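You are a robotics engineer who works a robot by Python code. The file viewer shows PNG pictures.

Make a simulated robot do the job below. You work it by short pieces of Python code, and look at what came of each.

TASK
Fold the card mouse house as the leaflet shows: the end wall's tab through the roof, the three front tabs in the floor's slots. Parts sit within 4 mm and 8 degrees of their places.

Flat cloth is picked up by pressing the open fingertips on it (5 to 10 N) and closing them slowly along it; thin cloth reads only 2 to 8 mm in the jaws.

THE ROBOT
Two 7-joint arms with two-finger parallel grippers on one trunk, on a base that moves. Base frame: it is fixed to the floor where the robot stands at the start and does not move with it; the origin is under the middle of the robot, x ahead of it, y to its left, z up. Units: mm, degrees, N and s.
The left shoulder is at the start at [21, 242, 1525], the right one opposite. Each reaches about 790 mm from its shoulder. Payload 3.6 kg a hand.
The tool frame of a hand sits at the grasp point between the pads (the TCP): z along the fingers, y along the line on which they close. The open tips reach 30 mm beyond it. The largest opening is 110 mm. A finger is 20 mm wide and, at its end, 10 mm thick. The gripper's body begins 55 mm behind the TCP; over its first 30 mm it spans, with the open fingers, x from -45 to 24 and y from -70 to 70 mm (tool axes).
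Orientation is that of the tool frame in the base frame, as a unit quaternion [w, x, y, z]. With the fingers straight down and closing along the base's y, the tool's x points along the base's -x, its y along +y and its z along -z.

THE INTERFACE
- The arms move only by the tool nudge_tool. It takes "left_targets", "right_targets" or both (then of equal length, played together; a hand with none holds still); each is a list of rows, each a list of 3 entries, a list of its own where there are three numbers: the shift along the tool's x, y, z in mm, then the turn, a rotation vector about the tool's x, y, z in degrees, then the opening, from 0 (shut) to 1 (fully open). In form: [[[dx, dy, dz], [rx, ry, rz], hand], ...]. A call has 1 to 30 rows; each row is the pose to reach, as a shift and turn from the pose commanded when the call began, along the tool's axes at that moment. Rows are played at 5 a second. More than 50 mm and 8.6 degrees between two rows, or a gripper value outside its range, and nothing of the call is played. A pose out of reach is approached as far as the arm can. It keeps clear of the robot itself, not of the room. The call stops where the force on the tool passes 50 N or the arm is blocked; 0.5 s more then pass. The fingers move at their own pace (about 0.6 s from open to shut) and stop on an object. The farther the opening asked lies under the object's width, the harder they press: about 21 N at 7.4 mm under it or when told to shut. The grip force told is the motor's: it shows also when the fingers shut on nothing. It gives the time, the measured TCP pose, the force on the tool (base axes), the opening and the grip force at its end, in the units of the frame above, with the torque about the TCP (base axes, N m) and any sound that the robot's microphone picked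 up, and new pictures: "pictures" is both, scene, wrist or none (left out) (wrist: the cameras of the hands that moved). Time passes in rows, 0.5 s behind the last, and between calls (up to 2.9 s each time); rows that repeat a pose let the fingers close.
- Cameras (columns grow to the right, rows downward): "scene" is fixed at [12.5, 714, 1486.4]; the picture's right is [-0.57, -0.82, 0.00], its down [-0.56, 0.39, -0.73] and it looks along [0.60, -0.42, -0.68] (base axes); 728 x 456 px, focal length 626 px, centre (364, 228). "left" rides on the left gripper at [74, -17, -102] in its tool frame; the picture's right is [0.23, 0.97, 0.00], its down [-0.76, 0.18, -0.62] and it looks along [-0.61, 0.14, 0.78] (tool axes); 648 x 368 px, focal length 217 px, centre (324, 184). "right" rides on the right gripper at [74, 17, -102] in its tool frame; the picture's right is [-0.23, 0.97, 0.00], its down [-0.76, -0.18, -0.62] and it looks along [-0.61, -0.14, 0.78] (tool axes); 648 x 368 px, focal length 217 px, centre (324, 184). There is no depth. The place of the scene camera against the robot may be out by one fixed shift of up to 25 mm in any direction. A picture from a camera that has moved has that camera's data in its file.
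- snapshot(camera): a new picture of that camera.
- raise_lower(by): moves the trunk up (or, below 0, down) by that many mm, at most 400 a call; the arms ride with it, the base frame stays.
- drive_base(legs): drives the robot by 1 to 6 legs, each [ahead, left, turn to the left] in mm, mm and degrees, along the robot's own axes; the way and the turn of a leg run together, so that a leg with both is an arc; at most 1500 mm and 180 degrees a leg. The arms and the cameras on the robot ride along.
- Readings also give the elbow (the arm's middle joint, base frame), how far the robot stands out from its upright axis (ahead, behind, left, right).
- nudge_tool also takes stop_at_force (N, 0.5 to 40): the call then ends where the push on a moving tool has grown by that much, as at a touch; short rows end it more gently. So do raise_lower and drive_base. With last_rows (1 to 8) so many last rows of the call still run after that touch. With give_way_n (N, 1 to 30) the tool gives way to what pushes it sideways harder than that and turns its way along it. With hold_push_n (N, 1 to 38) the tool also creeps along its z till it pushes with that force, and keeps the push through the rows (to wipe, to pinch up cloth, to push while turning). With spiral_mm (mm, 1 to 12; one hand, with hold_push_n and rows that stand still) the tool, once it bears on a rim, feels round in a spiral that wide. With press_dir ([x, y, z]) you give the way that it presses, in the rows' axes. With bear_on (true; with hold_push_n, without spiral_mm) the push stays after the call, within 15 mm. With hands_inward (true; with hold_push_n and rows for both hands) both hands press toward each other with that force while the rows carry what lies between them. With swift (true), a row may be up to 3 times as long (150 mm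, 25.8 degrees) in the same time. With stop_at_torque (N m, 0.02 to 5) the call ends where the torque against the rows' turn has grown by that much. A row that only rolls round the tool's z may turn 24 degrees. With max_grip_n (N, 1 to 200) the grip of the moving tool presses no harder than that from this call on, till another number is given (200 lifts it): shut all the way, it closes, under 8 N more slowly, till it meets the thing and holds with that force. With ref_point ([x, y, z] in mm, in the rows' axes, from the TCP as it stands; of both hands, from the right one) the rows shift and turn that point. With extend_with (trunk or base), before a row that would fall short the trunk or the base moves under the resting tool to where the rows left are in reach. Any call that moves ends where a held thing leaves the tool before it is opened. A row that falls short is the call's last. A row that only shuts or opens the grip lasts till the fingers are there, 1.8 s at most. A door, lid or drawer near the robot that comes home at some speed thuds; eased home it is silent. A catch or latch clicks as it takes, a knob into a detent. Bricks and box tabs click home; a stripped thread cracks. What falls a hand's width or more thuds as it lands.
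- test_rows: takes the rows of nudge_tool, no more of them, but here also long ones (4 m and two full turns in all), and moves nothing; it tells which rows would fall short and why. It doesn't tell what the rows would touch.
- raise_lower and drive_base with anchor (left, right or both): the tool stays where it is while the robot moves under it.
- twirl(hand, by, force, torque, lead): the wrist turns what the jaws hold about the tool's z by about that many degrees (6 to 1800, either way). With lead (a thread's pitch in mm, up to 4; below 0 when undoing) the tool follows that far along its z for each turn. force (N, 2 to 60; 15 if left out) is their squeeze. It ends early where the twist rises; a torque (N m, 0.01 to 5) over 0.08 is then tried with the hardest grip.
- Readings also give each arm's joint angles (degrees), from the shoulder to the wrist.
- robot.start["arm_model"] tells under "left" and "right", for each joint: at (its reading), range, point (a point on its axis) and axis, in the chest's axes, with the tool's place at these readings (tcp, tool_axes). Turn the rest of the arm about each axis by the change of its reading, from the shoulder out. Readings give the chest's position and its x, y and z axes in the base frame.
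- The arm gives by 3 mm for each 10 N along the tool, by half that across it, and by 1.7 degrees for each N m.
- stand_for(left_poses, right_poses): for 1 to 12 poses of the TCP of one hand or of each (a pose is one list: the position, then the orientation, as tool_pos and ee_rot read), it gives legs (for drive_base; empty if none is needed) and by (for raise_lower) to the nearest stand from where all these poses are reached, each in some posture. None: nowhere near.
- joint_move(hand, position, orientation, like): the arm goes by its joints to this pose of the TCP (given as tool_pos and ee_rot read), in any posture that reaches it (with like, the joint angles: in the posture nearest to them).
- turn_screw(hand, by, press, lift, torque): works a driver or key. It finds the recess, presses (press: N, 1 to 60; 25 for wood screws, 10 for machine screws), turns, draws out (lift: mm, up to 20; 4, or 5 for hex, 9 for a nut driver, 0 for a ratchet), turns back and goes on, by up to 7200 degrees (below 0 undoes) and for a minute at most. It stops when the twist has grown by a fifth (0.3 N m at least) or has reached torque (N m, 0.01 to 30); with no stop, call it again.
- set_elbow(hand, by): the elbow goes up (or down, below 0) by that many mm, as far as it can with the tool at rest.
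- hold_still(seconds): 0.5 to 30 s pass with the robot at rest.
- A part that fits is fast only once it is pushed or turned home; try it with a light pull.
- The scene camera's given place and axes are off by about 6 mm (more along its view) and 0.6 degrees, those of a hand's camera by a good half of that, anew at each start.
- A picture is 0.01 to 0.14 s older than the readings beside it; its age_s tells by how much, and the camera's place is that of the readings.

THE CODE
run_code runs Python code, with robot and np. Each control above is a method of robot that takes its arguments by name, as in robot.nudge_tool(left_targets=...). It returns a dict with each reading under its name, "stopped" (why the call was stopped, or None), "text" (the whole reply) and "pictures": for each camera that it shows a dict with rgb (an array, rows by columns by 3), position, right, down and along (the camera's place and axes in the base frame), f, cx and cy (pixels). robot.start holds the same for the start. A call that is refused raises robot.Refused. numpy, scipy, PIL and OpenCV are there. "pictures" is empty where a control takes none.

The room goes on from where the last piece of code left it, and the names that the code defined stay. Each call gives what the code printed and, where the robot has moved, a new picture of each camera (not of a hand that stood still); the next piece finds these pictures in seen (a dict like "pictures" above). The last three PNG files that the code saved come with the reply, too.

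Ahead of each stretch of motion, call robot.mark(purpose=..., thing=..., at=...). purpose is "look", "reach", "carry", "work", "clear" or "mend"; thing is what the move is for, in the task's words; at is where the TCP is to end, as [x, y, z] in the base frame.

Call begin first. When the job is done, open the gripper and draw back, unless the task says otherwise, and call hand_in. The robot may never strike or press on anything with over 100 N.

Request:
begin()

```text
The code runs in /workdir/runs/start0.
time: 0.0
left_tool_pos: [399.0, 191.1, 1092.3]
left_ee_rot: [0.0, 0.0, 1.0, 0.0]
left_contact_force: [0.4, -0.3, 0.1]
left_moment: [0.04, 0.0, -0.02]
left_grip_width: 110.0
left_grip_force: 0.1
left_joint angles: [12.4, -5.5, -3.7, 94.3, 46.3, -136.0, 54.4]
left_elbow: [117.2, 211.9, 1224.6]
right_tool_pos: [369.5, -181.1, 1010.4]
right_ee_rot: [-0.001, 0.0, 1.0, 0.0]
right_contact_force: [0.3, 0.7, 0.3]
right_moment: [-0.01, 0.03, -0.02]
right_grip_width: 110.0
right_grip_force: 0.1
right_joint angles: [47.2, 33.6, -89.8, 85.9, 75.4, -77.4, 82.2]
right_elbow: [221.3, -389.4, 1336.4]
trunk travel left (down, up): [-638.0, 125.0]
robot x, y, heading: [-0.7, 0.1, 0.2]
stands out: [458.0, 270.0, 300.0, 456.0]
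chest position: [1.8, -0.4, 1524.5]
chest axes: [[1.0, 0.0, -0.004], [0.0, 1.0, 0.0001], [0.004, -0.0001, 1.0]]
at 0 s; pictures: scene, right, left
```

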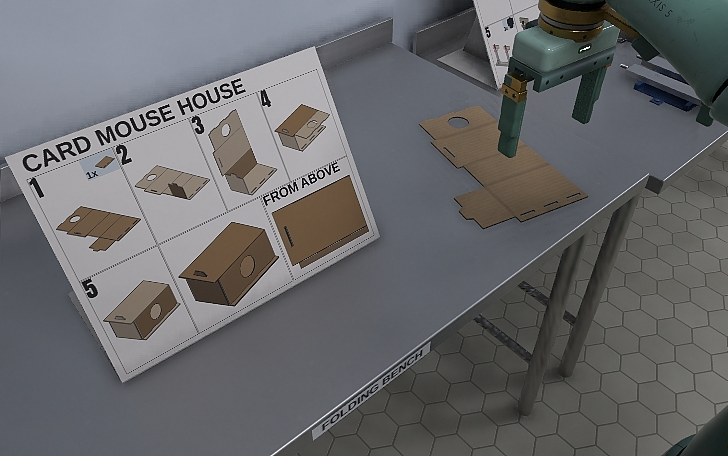

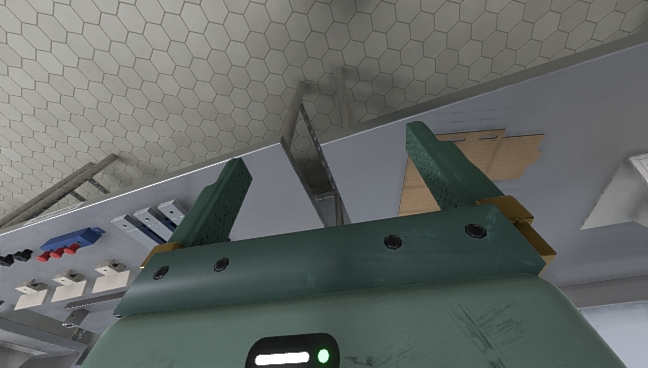

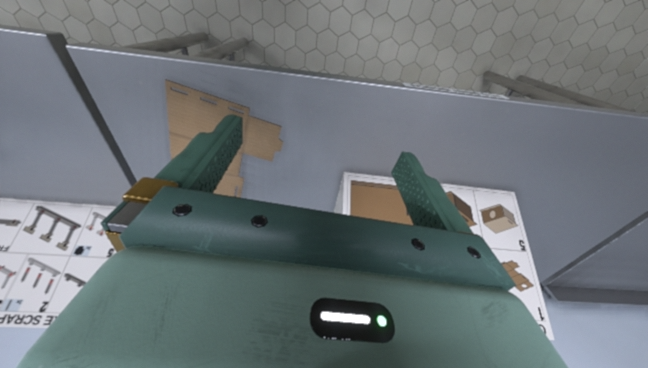

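```python
import numpy as np, cv2
from PIL import Image
print(robot.start.keys())
print(robot.start['text'])
P=robot.start['pictures']
for k,v in P.items():
    print(k,{a:b for a,b in v.items() if a!='rgb'})
print(robot.start['arm_model'])
def crop(im,box,s,name):
    I=Image.fromarray(im).crop(box); I=I.resize((int(I.width*s),int(I.height*s)),Image.LANCZOS); I.save(name)
sc=P['scene']['rgb']
crop(sc,(0,40,390,390),3.5,'a.png')
crop(sc,(400,90,610,240),6,'b.png')
crop(P['left']['rgb'],(140,60,320,220),6,'c.png')
```

```text
dict_keys(['stopped', 'text', 'time', 'left_tool_pos', 'left_ee_rot', 'left_contact_force', 'left_moment', 'left_grip_width', 'left_grip_force', 'left_joint angles', 'left_elbow', 'right_tool_pos', 'right_ee_rot', 'right_contact_force', 'right_moment', 'right_grip_width', 'right_grip_force', 'right_joint angles', 'right_elbow', 'trunk travel left (down, up)', 'robot x, y, heading', 'stands out', 'chest position', 'chest axes', 'pictures', 'arm_model'])
time: 0.0
left_tool_pos: [399.0, 191.1, 1092.3]
left_ee_rot: [0.0, 0.0, 1.0, 0.0]
left_contact_force: [0.4, -0.3, 0.1]
left_moment: [0.04, 0.0, -0.02]
left_grip_width: 110.0
left_grip_force: 0.1
left_joint angles: [12.4, -5.5, -3.7, 94.3, 46.3, -136.0, 54.4]
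left_elbow: [117.2, 211.9, 1224.6]
right_tool_pos: [369.5, -181.1, 1010.4]
right_ee_rot: [-0.001, 0.0, 1.0, 0.0]
right_contact_force: [0.3, 0.7, 0.3]
right_moment: [-0.01, 0.03, -0.02]
right_grip_width: 110.0
right_grip_force: 0.1
right_joint angles: [47.2, 33.6, -89.8, 85.9, 75.4, -77.4, 82.2]
right_elbow: [221.3, -389.4, 1336.4]
trunk travel left (down, up): [-638.0, 125.0]
robot x, y, heading: [-0.7, 0.1, 0.2]
stands out: [458.0, 270.0, 300.0, 456.0]
chest position: [1.8, -0.4, 1524.5]
chest axes: [[1.0, 0.0, -0.004], [0.0, 1.0, 0.0001], [0.004, -0.0001, 1.0]]
scene {'position': array([  12.5,  714. , 1486.4]), 'right': array([-0.57  , -0.8216,  0.    ]), 'down': array([-0.5584,  0.3874, -0.7336]), 'along': array([ 0.6027, -0.4181, -0.6796]), 'f': 626.4, 'cx': 364.0, 'cy': 228.0, 'age_s': 0.024}
right {'position': array([ 296.1, -162. , 1112.4]), 'right': array([ 2.270e-01,  9.739e-01, -2.000e-04]), 'down': array([ 0.7619, -0.1775,  0.623 ]), 'along': array([ 0.6066, -0.1416, -0.7822]), 'f': 217.3, 'cx': 324.0, 'cy': 184.0, 'age_s': 0.024}
left {'position': array([ 325.6,  173.3, 1194. ]), 'right': array([-2.265e-01,  9.740e-01,  7.000e-04]), 'down': array([0.762 , 0.1768, 0.6229]), 'along': array([ 0.6066,  0.1417, -0.7823]), 'f': 217.3, 'cx': 324.0, 'cy': 184.0, 'age_s': 0.035}
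{'left': {'at': [12.36, -5.5, -3.66, 94.35, 46.27, -136.0, 54.43], 'range': [[-66.0, 170.0], [-23.0, 147.0], [-147.0, 147.0], [2.0, 144.0], [-164.0, 164.0], [-164.0, 164.0], [-172.0, 172.0]], 'point': [[19.5, 173.8, 0.2], [19.5, 241.8, 0.2], [39.5, 232.8, -90.8], [114.4, 210.0, -296.7], [210.8, 201.9, -297.5], [397.7, 190.9, -240.1], [397.9, 190.9, -295.1]], 'axis': [[0.0, -1.0, 0.0001], [0.9768, 0.0, 0.2143], [-0.2134, 0.0959, 0.9723], [-0.0829, -0.9934, 0.0798], [-0.9545, 0.0561, -0.2929], [-0.7063, -0.5037, 0.4975], [-0.0039, 0.0001, 1.0]], 'slides': [False, False, False, False, False, False, False], 'tcp': [398.4, 190.9, -430.1], 'tool_axes': [[-1.0, -0.0001, -0.0039], [-0.0001, 1.0, -0.0001], [0.0039, -0.0001, -1.0]]}, 'right': {'at': [47.22, 33.59, -89.81, 85.92, 75.45, -77.39, 82.24], 'range': [[-66.0, 170.0], [-23.0, 147.0], [-147.0, 147.0], [2.0, 144.0], [-164.0, 164.0], [-164.0, 164.0], [-172.0, 172.0]], 'point': [[19.5, -173.6, 0.3], [19.5, -241.6, 0.3], [76.7, -293.4, -52.7], [222.2, -389.9, -187.1], [280.7, -334.8, -240.7], [369.0, -179.8, -321.5], [369.3, -179.8, -376.5]], 'axis': [[0.0, -1.0, 0.0001], [-0.6789, 0.0, -0.7342], [0.6117, -0.5532, -0.5655], [0.6775, -0.0027, 0.7355], [0.4509, 0.7915, -0.4125], [0.86, -0.1169, -0.4968], [0.0039, -0.0004, -1.0]], 'slides': [False, False, False, False, False, False, False], 'tcp': [369.8, -179.9, -511.5], 'tool_axes': [[-1.0, -0.0003, -0.0039], [-0.0003, 1.0, -0.0004], [0.0039, -0.0004, -1.0]]}}
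at 0 s; pictures: a.png, b.png, c.png
```

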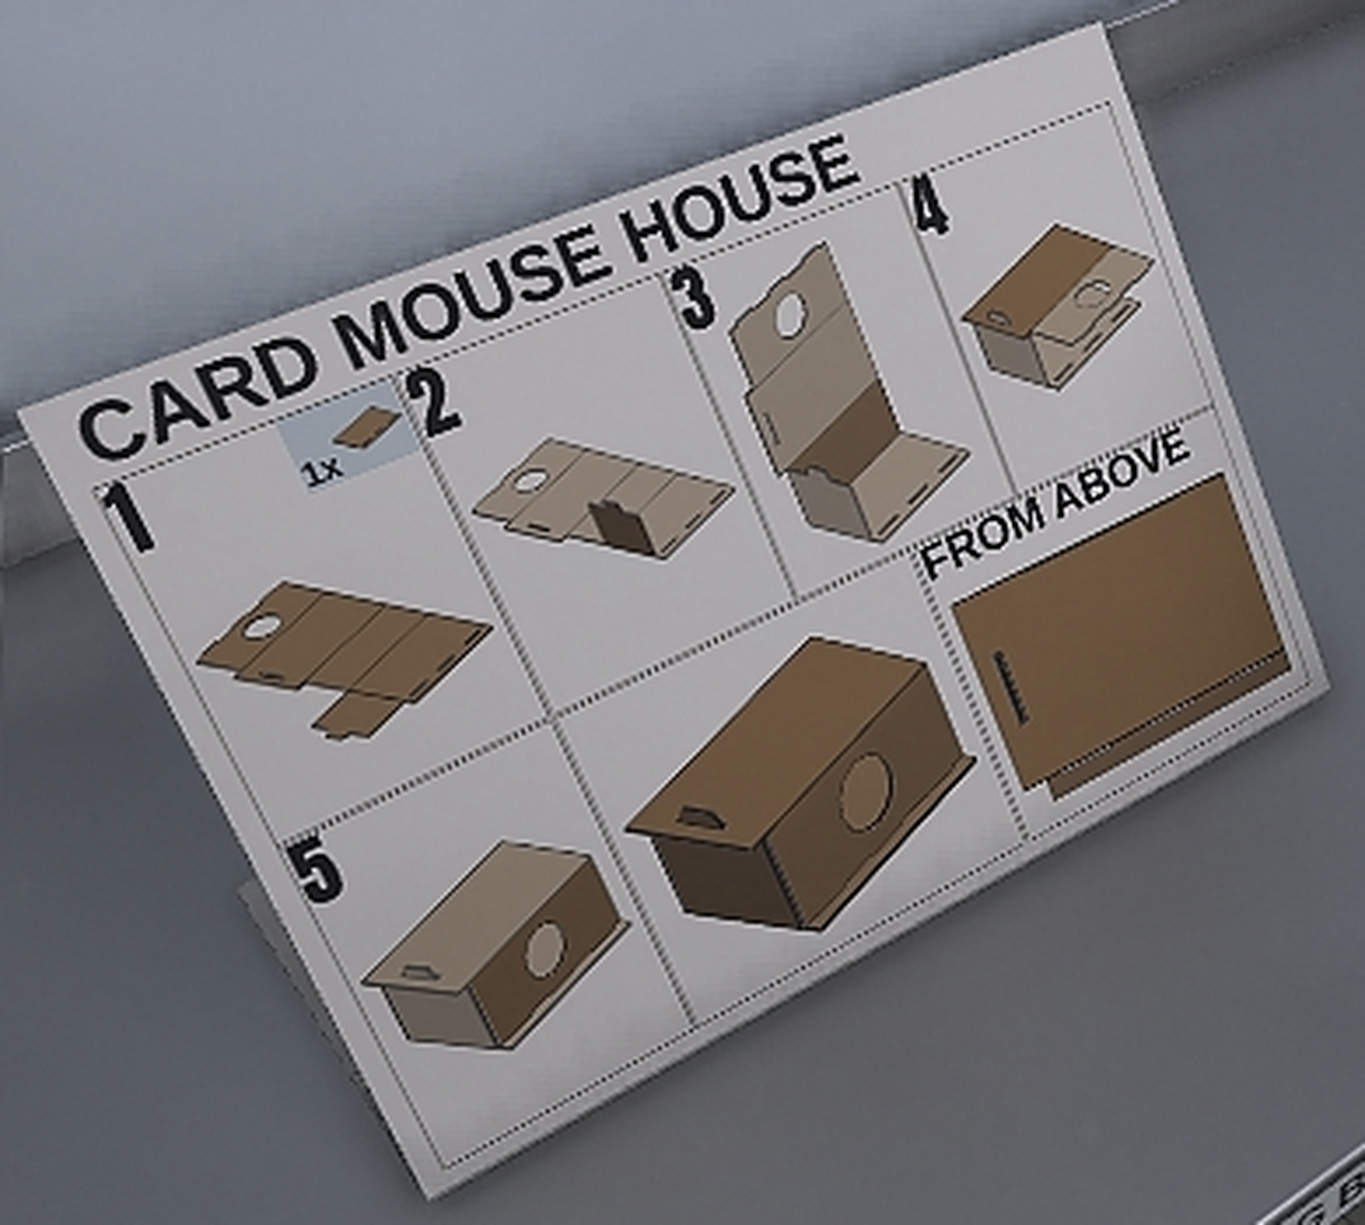

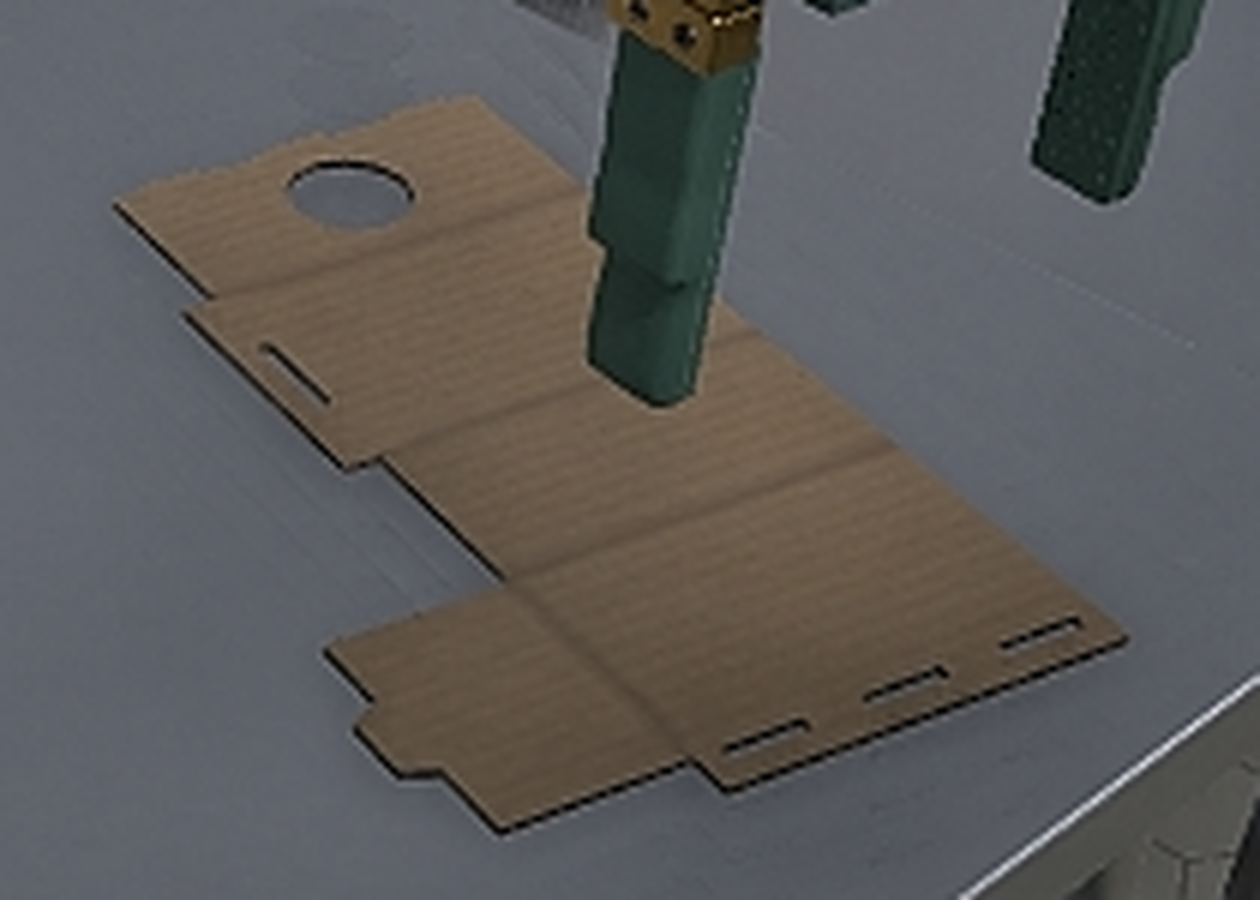

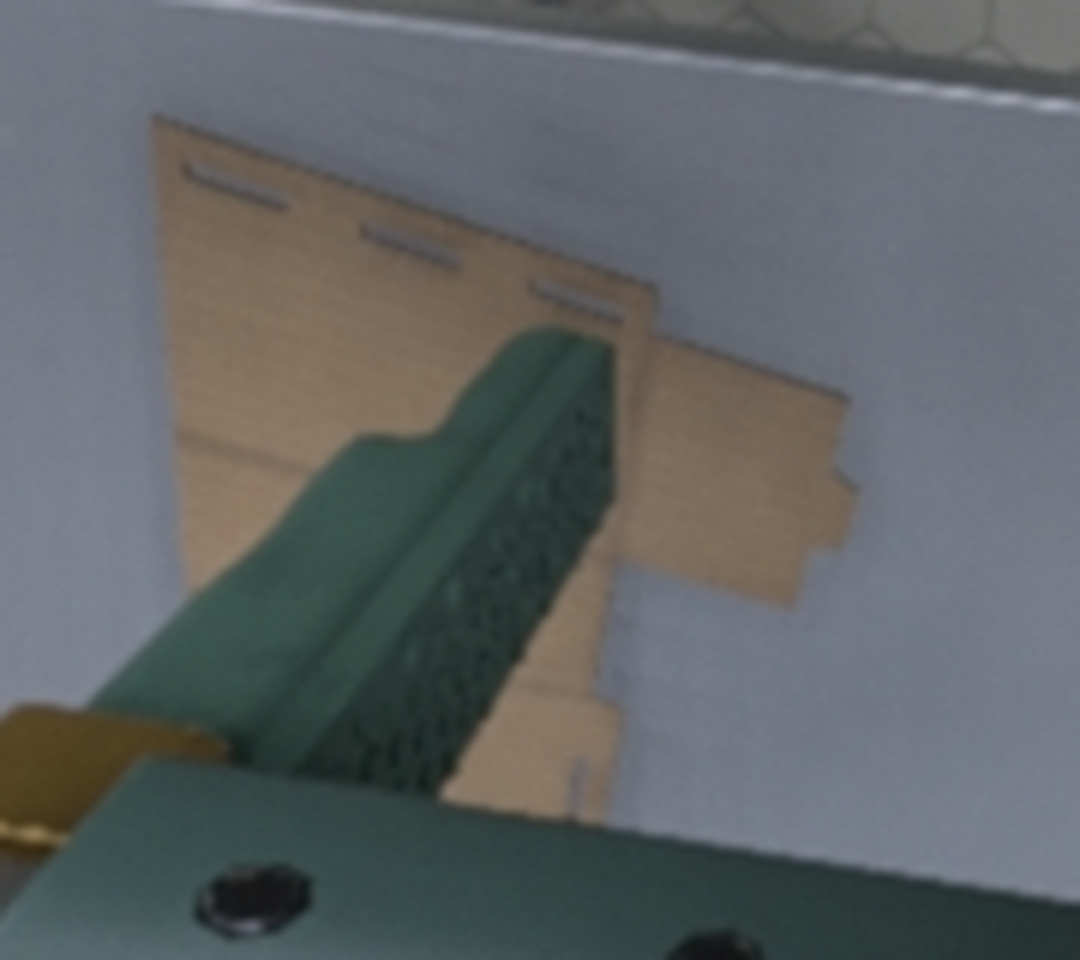

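```python
def snap(cam,n=1):
    ims=[]
    for i in range(n):
        p=robot.snapshot(camera=cam)['pictures'][cam]; ims.append(p['rgb'].astype(float))
    p=dict(p); p['rgb']=np.clip(np.mean(ims,0),0,255).astype(np.uint8); return p
S0=snap('scene',4);L0=snap('left',4);R0=snap('right',4)
src=np.float32([[20/3.5,40+410/3.5],[1102/3.5,40+22/3.5],[1330/3.5,40+688/3.5],[430/3.5,40+1198/3.5]])
dst=np.float32([[0,0],[1700,0],[1700,1250],[0,1250]])
H=cv2.getPerspectiveTransform(src,dst)
Image.fromarray(cv2.warpPerspective(S0['rgb'],H,(1700,1250),flags=cv2.INTER_CUBIC)).save('a.png')
crop(R0['rgb'],(380,100,580,240),6,'b.png')
def ray(p,u,v):
    d=p['along']+p['right']*(u-p['cx'])/p['f']+p['down']*(v-p['cy'])/p['f']; return np.array(p['position'],float),d/np.linalg.norm(d)
def tri(obs):
    A=np.zeros((3,3));b=np.zeros(3);rs=[]
    for p,u,v in obs:
        o,d=ray(p,u,v);M=np.eye(3)-np.outer(d,d);A+=M;b+=M@o;rs.append((o,M))
    x=np.linalg.solve(A,b);return x.round(1),[round(np.linalg.norm(M@(x-o)),1) for o,M in rs]
def onz(p,u,v,z):
    o,d=ray(p,u,v);return o+d*(z-o[2])/d[2]
def proj(p,X):
    d=np.array(X,float)-p['position'];z=d@p['along'];return np.stack([p['cx']+p['f']*(d@p['right'])/z,p['cy']+p['f']*(d@p['down'])/z],-1)
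s=lambda x,y:(S0,400+x/6,90+y/6)
l=lambda x,y:(L0,140+x/6,60+y/6)
print(tri([s(1128,634),l(153,118)]))
print(tri([s(733,787),l(657,290)]))
print(tri([s(503,828),l(848,402)]))
print(tri([s(326,648),l(795,607)]))
print(tri([s(349,466),l(621,708)]))
```

```text
(array([469.9, -63.7, 803.5]), [np.float64(2.5), np.float64(2.5)])
(array([487.5,  73.5, 803.2]), [np.float64(1.9), np.float64(1.9)])
(array([512.3, 133.1, 800.2]), [np.float64(1.1), np.float64(1.1)])
(array([594.8, 123.3, 800.7]), [np.float64(0.0), np.float64(0.0)])
(array([653.7,  63.5, 802.2]), [np.float64(0.1), np.float64(0.1)])
at 0 s; pictures: a.png, b.png
```

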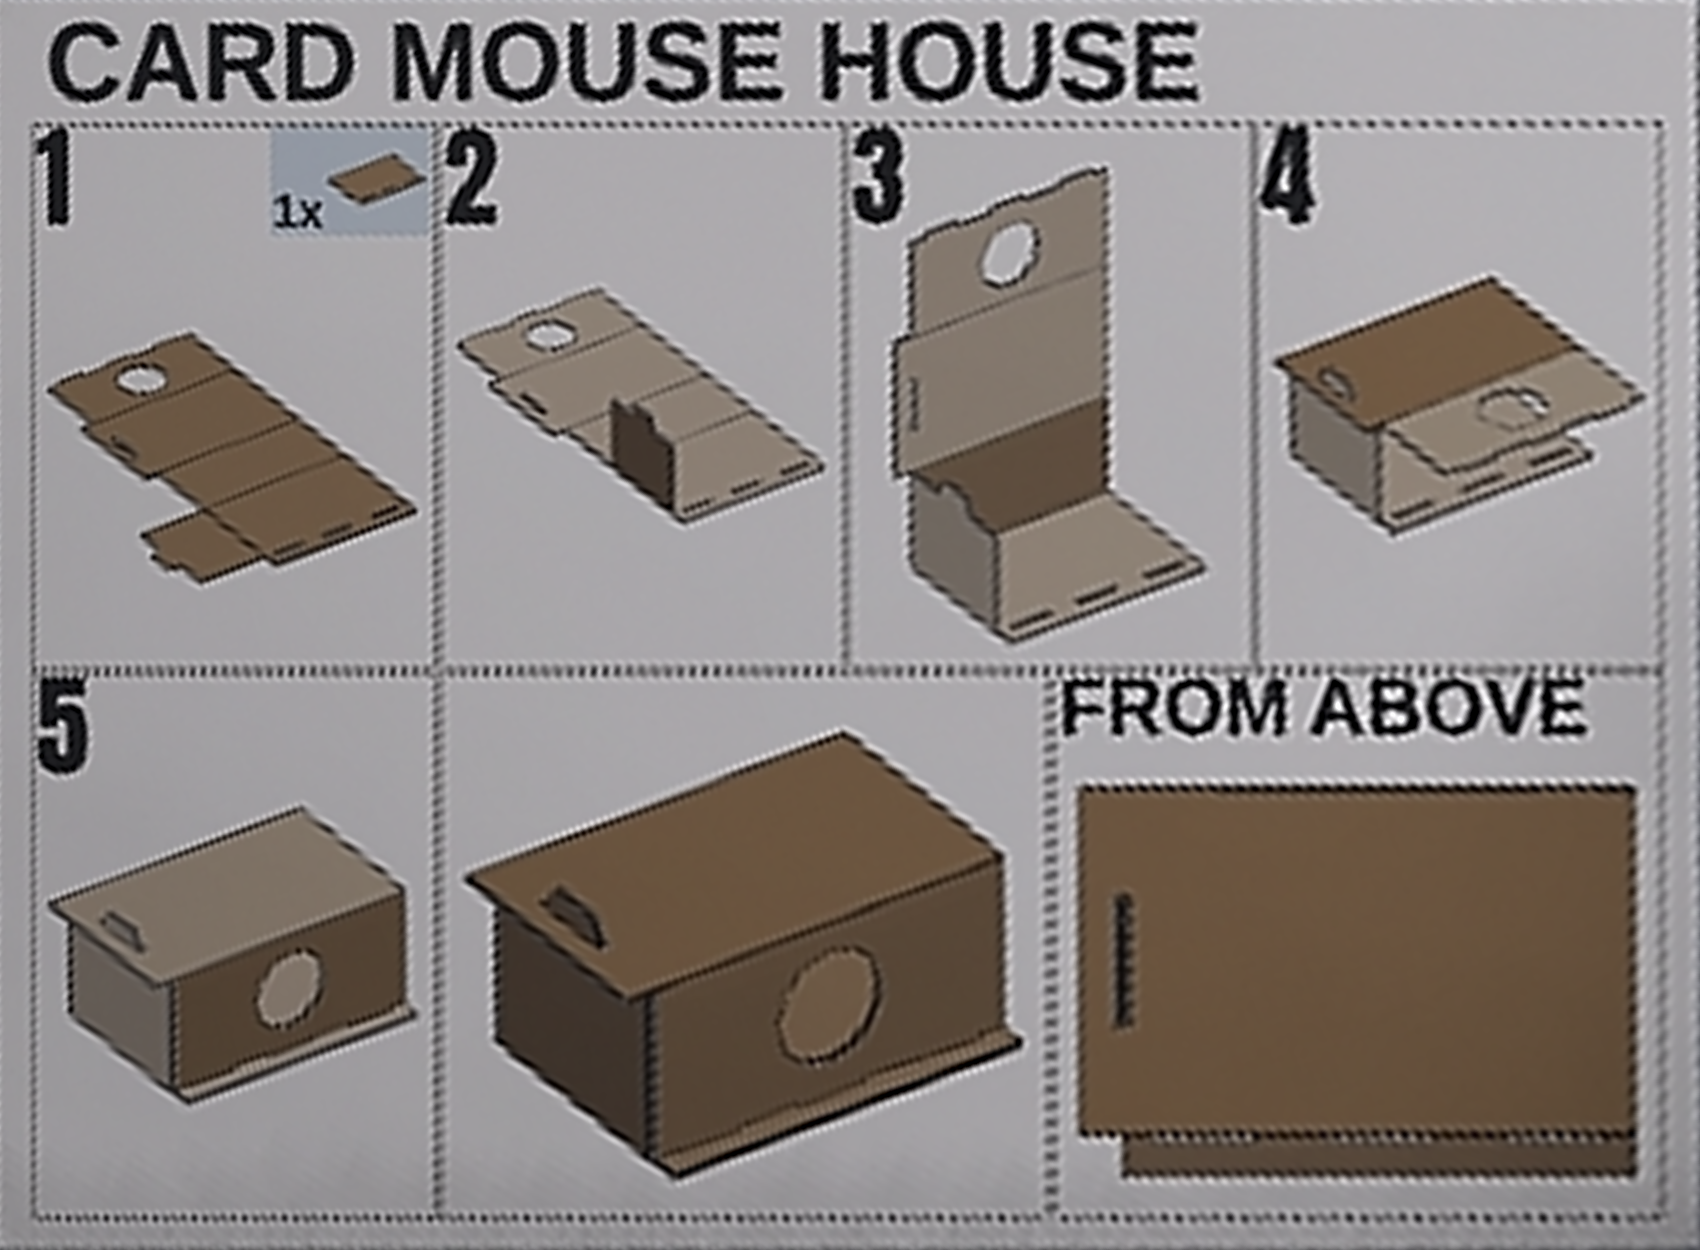

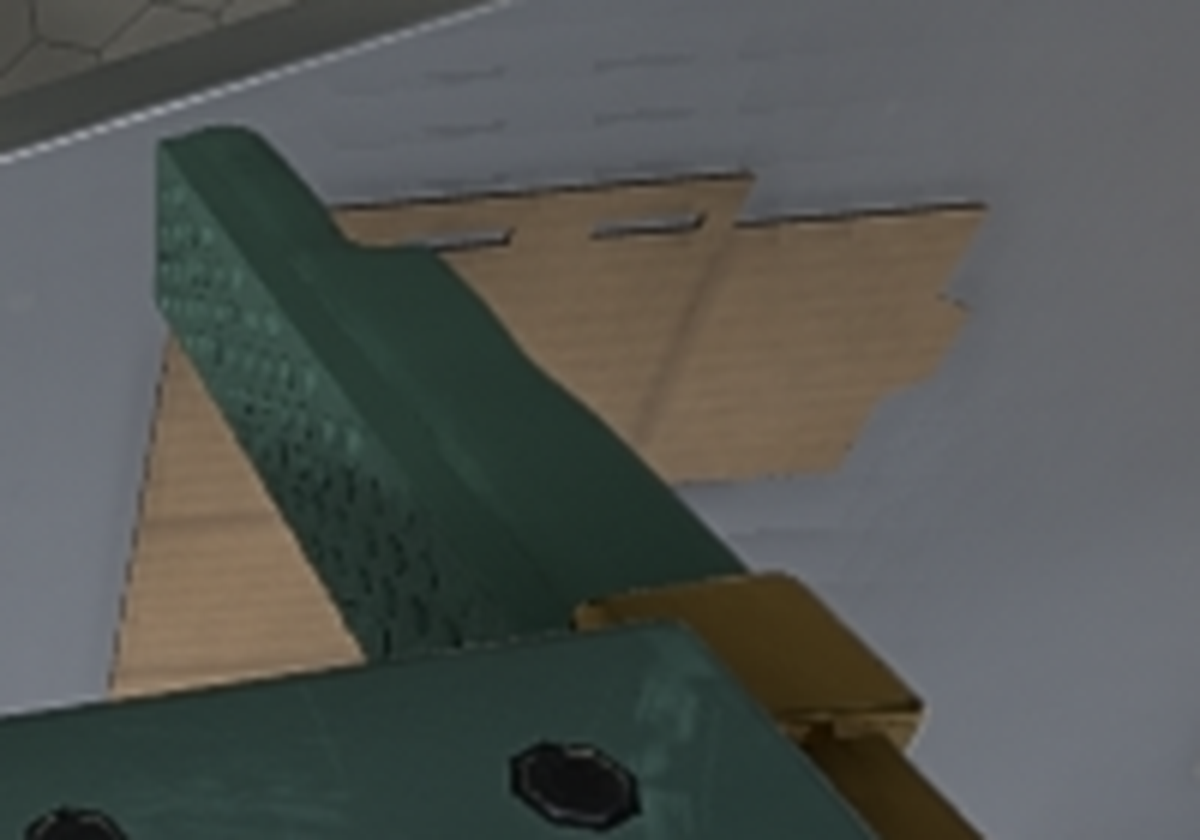

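```python
r=lambda x,y:(R0,380+x/6,100+y/6)
print(tri([r(755,177),l(657,290)]),tri([r(755,177),s(733,787)]))
print(tri([r(988,208),l(848,402)]),tri([r(988,208),s(503,828)]))
print(tri([r(838,470),l(795,607)]),tri([r(838,470),s(326,648)]))
def topdown(p,z,x0,x1,y0,y1,sc=3,grid=20):
    # picture up = +x, picture left = +y
    xs=x1-(np.arange(int((x1-x0)*sc))+.5)/sc; ys=y1-(np.arange(int((y1-y0)*sc))+.5)/sc
    X,Y=np.meshgrid(xs,ys,indexing='ij');uv=proj(p,np.stack([X,Y,np.full_like(X,z)],-1)).astype(np.float32)-.5
    im=cv2.remap(p['rgb'],uv[...,0],uv[...,1],cv2.INTER_CUBIC)
    im=np.clip(im*1.5,0,255).astype(np.uint8);ov=im.copy()
    for x in range(int(np.ceil(x0/grid)*grid),x1,grid):
        v=int((x1-x)*sc);cv2.line(ov,(0,v),(im.shape[1],v),(255,255,0),1);cv2.putText(im,str(x),(0,v-2),0,.45,(255,255,255),1);cv2.putText(ov,str(x),(0,v-2),0,.45,(255,255,255),1)
    for y in range(int(np.ceil(y0/grid)*grid),y1,grid):
        u=int((y1-y)*sc);cv2.line(ov,(u,0),(u,im.shape[0]),(255,255,0),1);cv2.putText(im,str(y),(u+1,12),0,.4,(255,255,255),1);cv2.putText(ov,str(y),(u+1,12),0,.4,(255,255,255),1)
    return cv2.addWeighted(im,.75,ov,.25,0)
Image.fromarray(topdown(S0,802,400,860,-160,200,3)).save('a.png')
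Image.fromarray(topdown(S0,800,300,1200,-400,900,1.1,100)).save('b.png')
Image.fromarray(np.hstack([topdown(L0,802,400,720,-160,200,2.4),topdown(R0,802,400,720,-160,200,2.4)])).save('c.png')
```

```text
(array([491.9,  73.5, 804.1]), [np.float64(2.7), np.float64(2.7)]) (array([490.,  72., 804.]), [np.float64(4.2), np.float64(4.2)])
(array([514.2, 133.2, 804.6]), [np.float64(2.6), np.float64(2.6)]) (array([513.9, 133.4, 802.7]), [np.float64(3.9), np.float64(3.9)])
(array([596.7, 122.7, 804. ]), [np.float64(3.6), np.float64(3.6)]) (array([597.7, 122.8, 802.8]), [np.float64(3.6), np.float64(3.6)])
at 0 s; pictures: a.png, b.png, c.png
```

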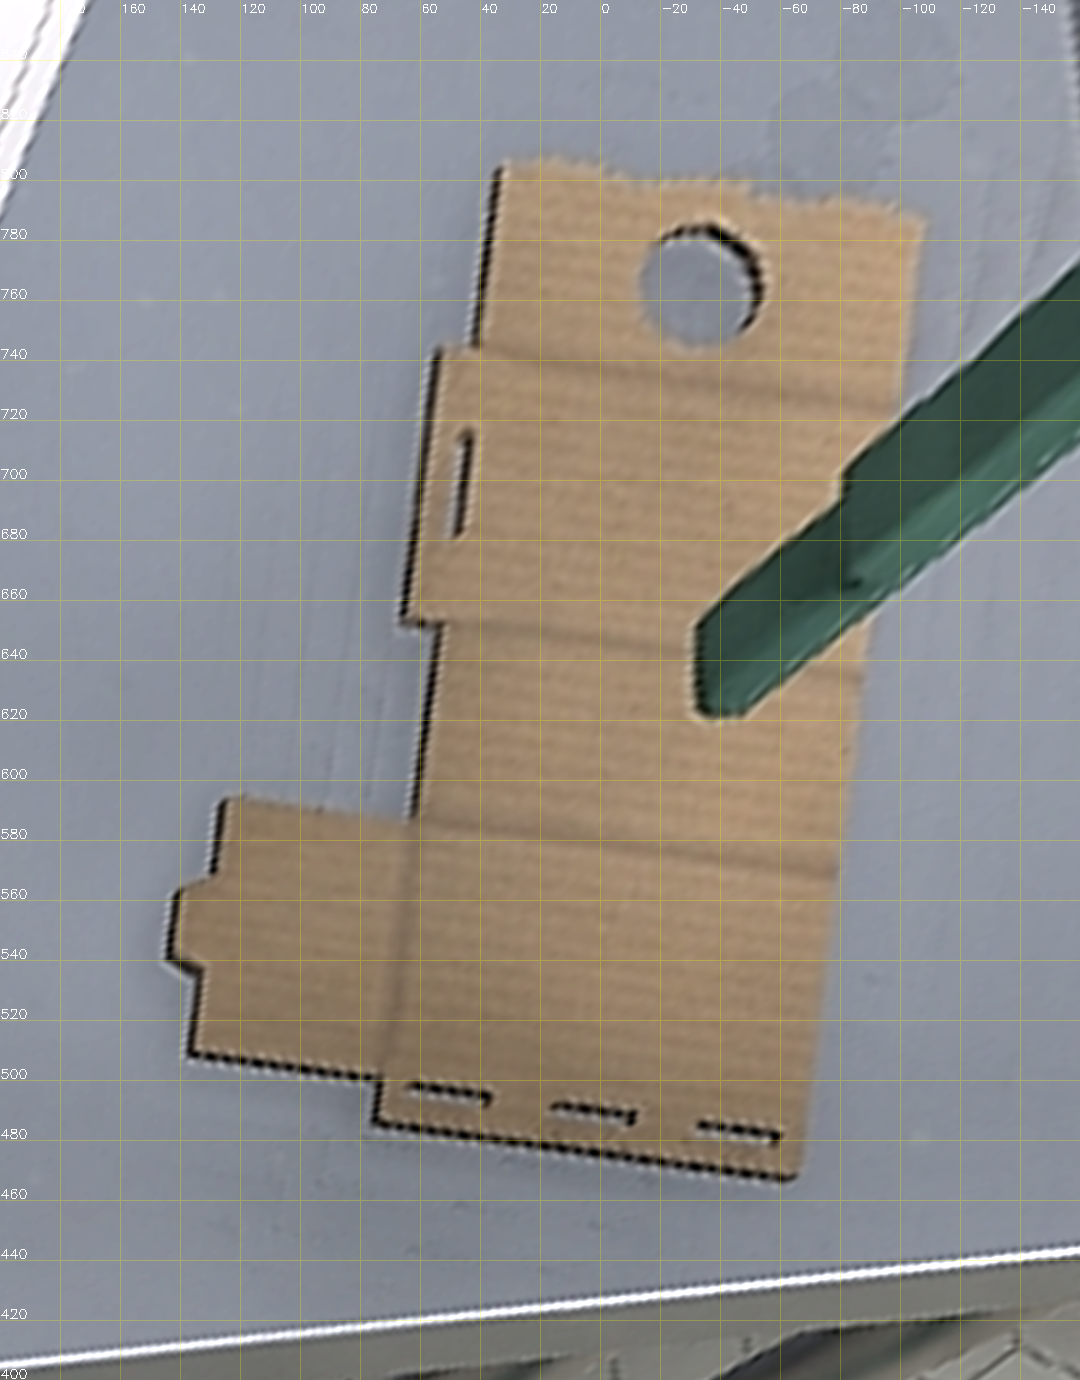

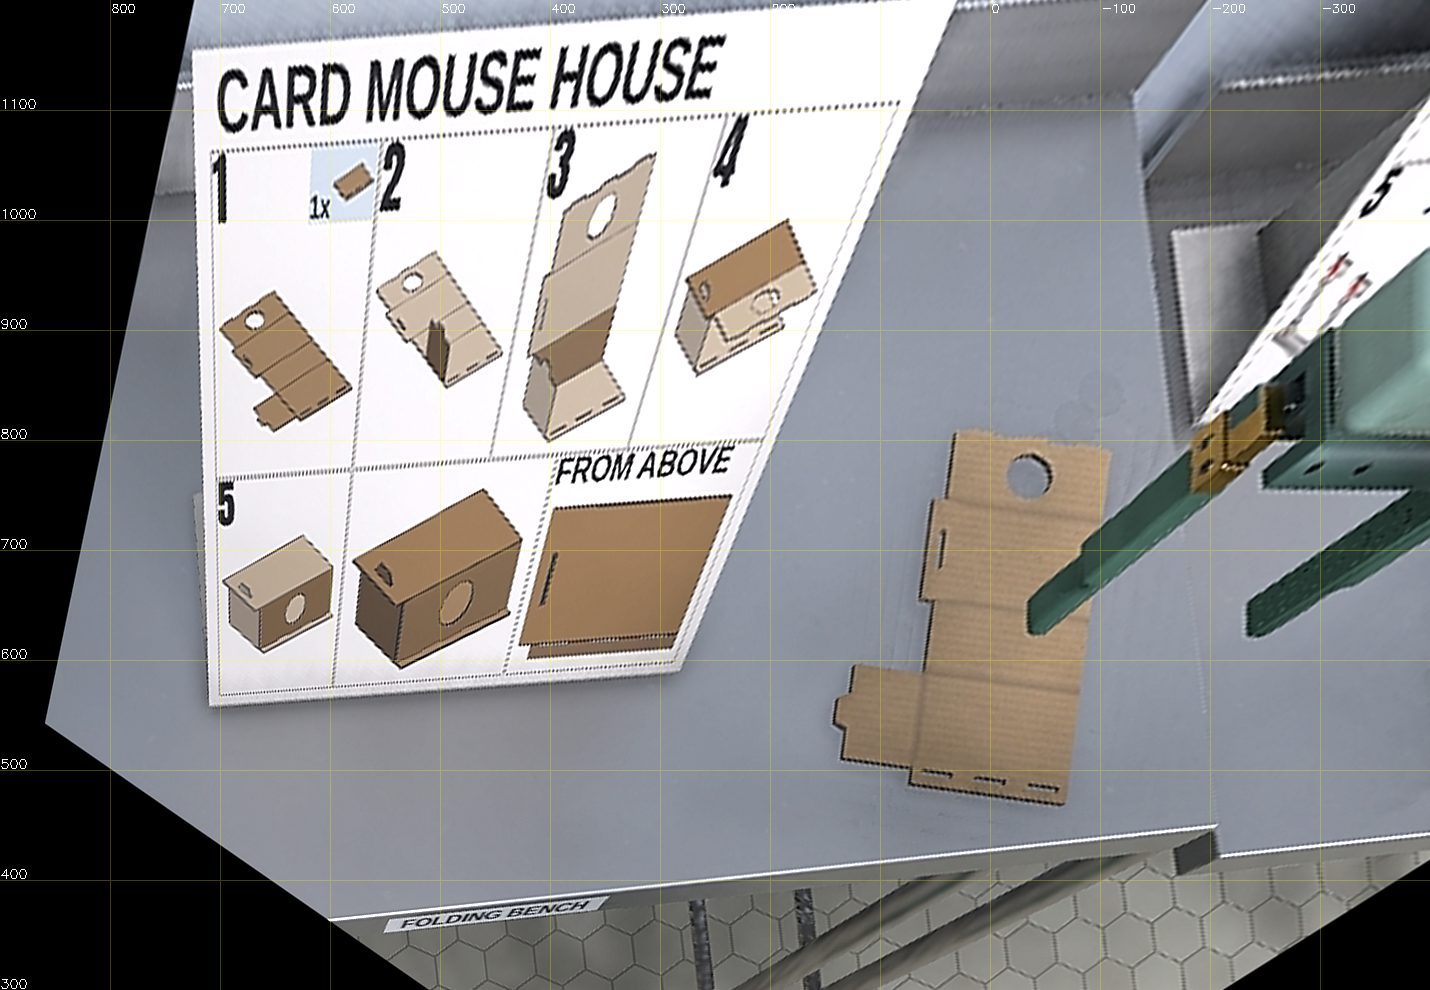

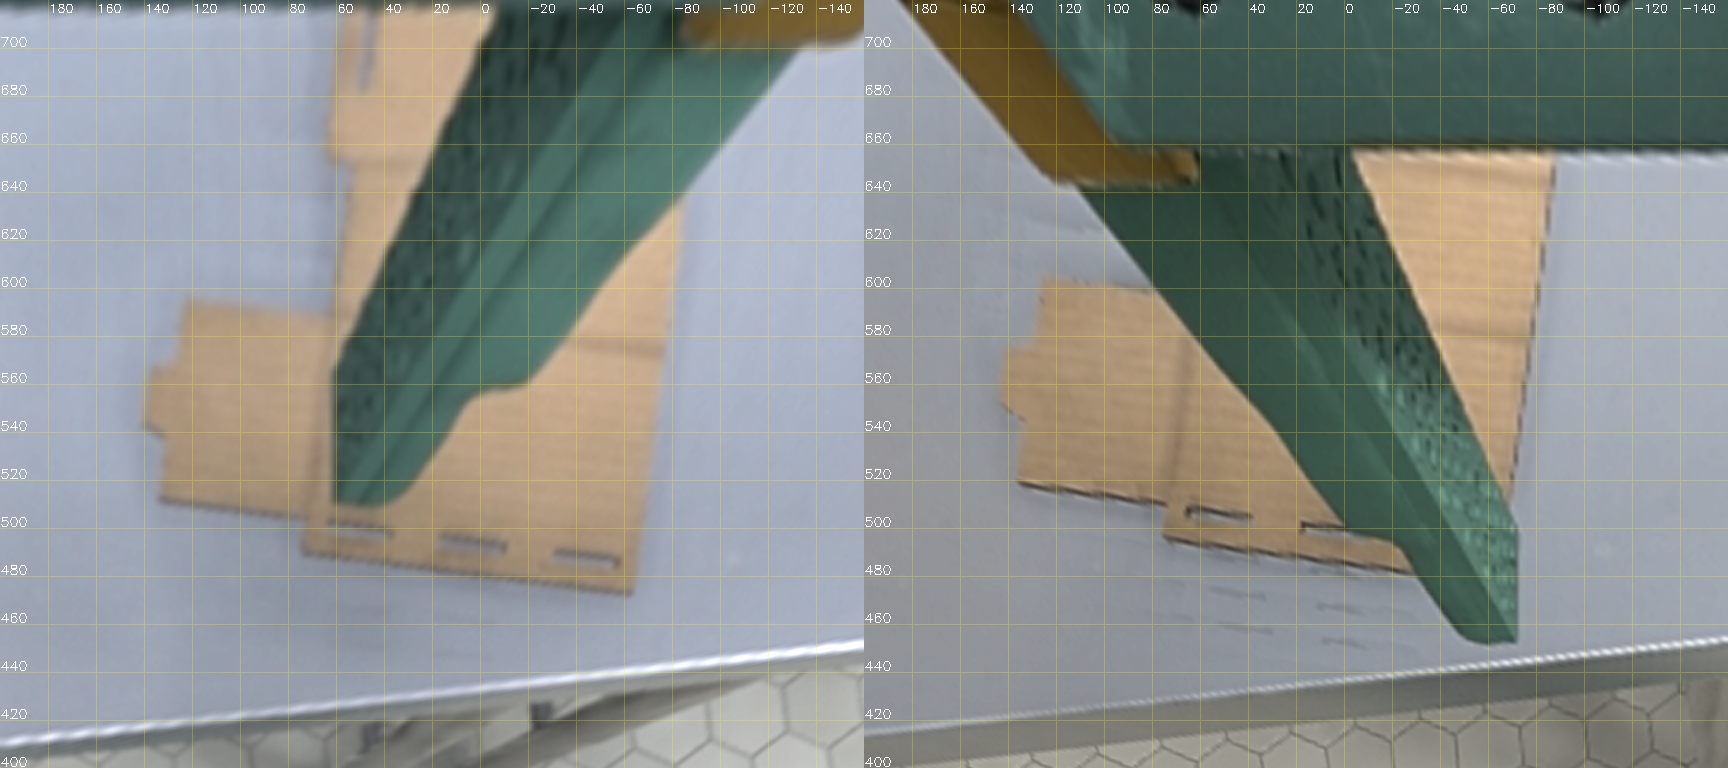

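```python
from scipy.spatial.transform import Rotation as Rot, Slerp
from scipy.optimize import least_squares
np.set_printoptions(precision=2,suppress=True,linewidth=150)
print('leaflet BR',tri([(S0,380,236.6),(L0,344,172)]),'BL',tri([(S0,122.9,382.3),(L0,516,192)]),'TL',tri([(S0,5.7,157.1),(L0,553,341)]))
def quat(R):
    q=Rot.from_matrix(R).as_quat();return [q[3],q[0],q[1],q[2]]
def qmat(q): return Rot.from_quat([q[1],q[2],q[3],q[0]]).as_matrix()
def rot(ax,d): 
    ax=np.array(ax,float);return Rot.from_rotvec(ax/np.linalg.norm(ax)*np.radians(d)).as_matrix()
CO=np.array([581,-7.5,800.]);CR=rot([0,0,1],-7.3)
def W(p): return CO+np.array(p,float)@CR.T
def frame(x,z):
    x=np.array(x,float);z=np.array(z,float);z/=np.linalg.norm(z);x-=z*(x@z);x/=np.linalg.norm(x);return np.stack([x,np.cross(z,x),z],1)
def pose(tip,Rc):  # card frame tip centre -> base TCP pose
    R=CR@Rc;return W(tip)-30*R[:,2],R
def pl(P): return [float(a) for a in list(P[0])+quat(P[1])]
c,s_=np.cos(np.radians(35)),np.sin(np.radians(35))
RH=frame([0,0,1],[0,c,-s_]); LD=frame([0,1,0],[0,0,-1])
rp=[pl(pose([-46,-29,11],RH))]
lp=[pl(pose([-45,120,0],LD)),pl(pose([-45,40,45],LD)),pl(pose([111,81,0],LD)),pl(pose([111,81,60],LD)),pl(pose([-45,75,66],rot([1,0,0],-60)@frame([0,-1,0],[0,0,-1]))),pl(pose([-150,0,66],LD))]
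print(robot.stand_for(left_poses=lp,right_poses=rp*len(lp))['text'])
print(robot.stand_for(left_poses=lp[:2],right_poses=rp*2)['text'])
print(robot.stand_for(left_poses=[pl(pose([188,45,0],frame([-1,0,0],[0,0,-1])))],right_poses=rp)['text'])
crop(S0['rgb'],(470,0,728,170),5,'a.png')
crop(L0['rgb'],(0,0,648,368),2.5,'b.png')
crop(R0['rgb'],(0,0,648,368),2.5,'c.png')
```

```text
leaflet BR (array([590.7, 281.1, 797.8]), [np.float64(1.1), np.float64(1.1)]) BL (array([558.7, 708.4, 794.2]), [np.float64(3.6), np.float64(3.6)]) TL (array([ 716.2,  720.4, 1057.8]), [np.float64(4.7), np.float64(4.7)])
legs: [[150.0, -75.0, 0.0]]
by: -400.0
legs: [[75.0, 0.0, 0.0]]
by: -300.0
legs: [[225.0, -150.0, 0.0]]
by: -400.0
at 0 s; pictures: scene, a.png, b.png, c.png
```

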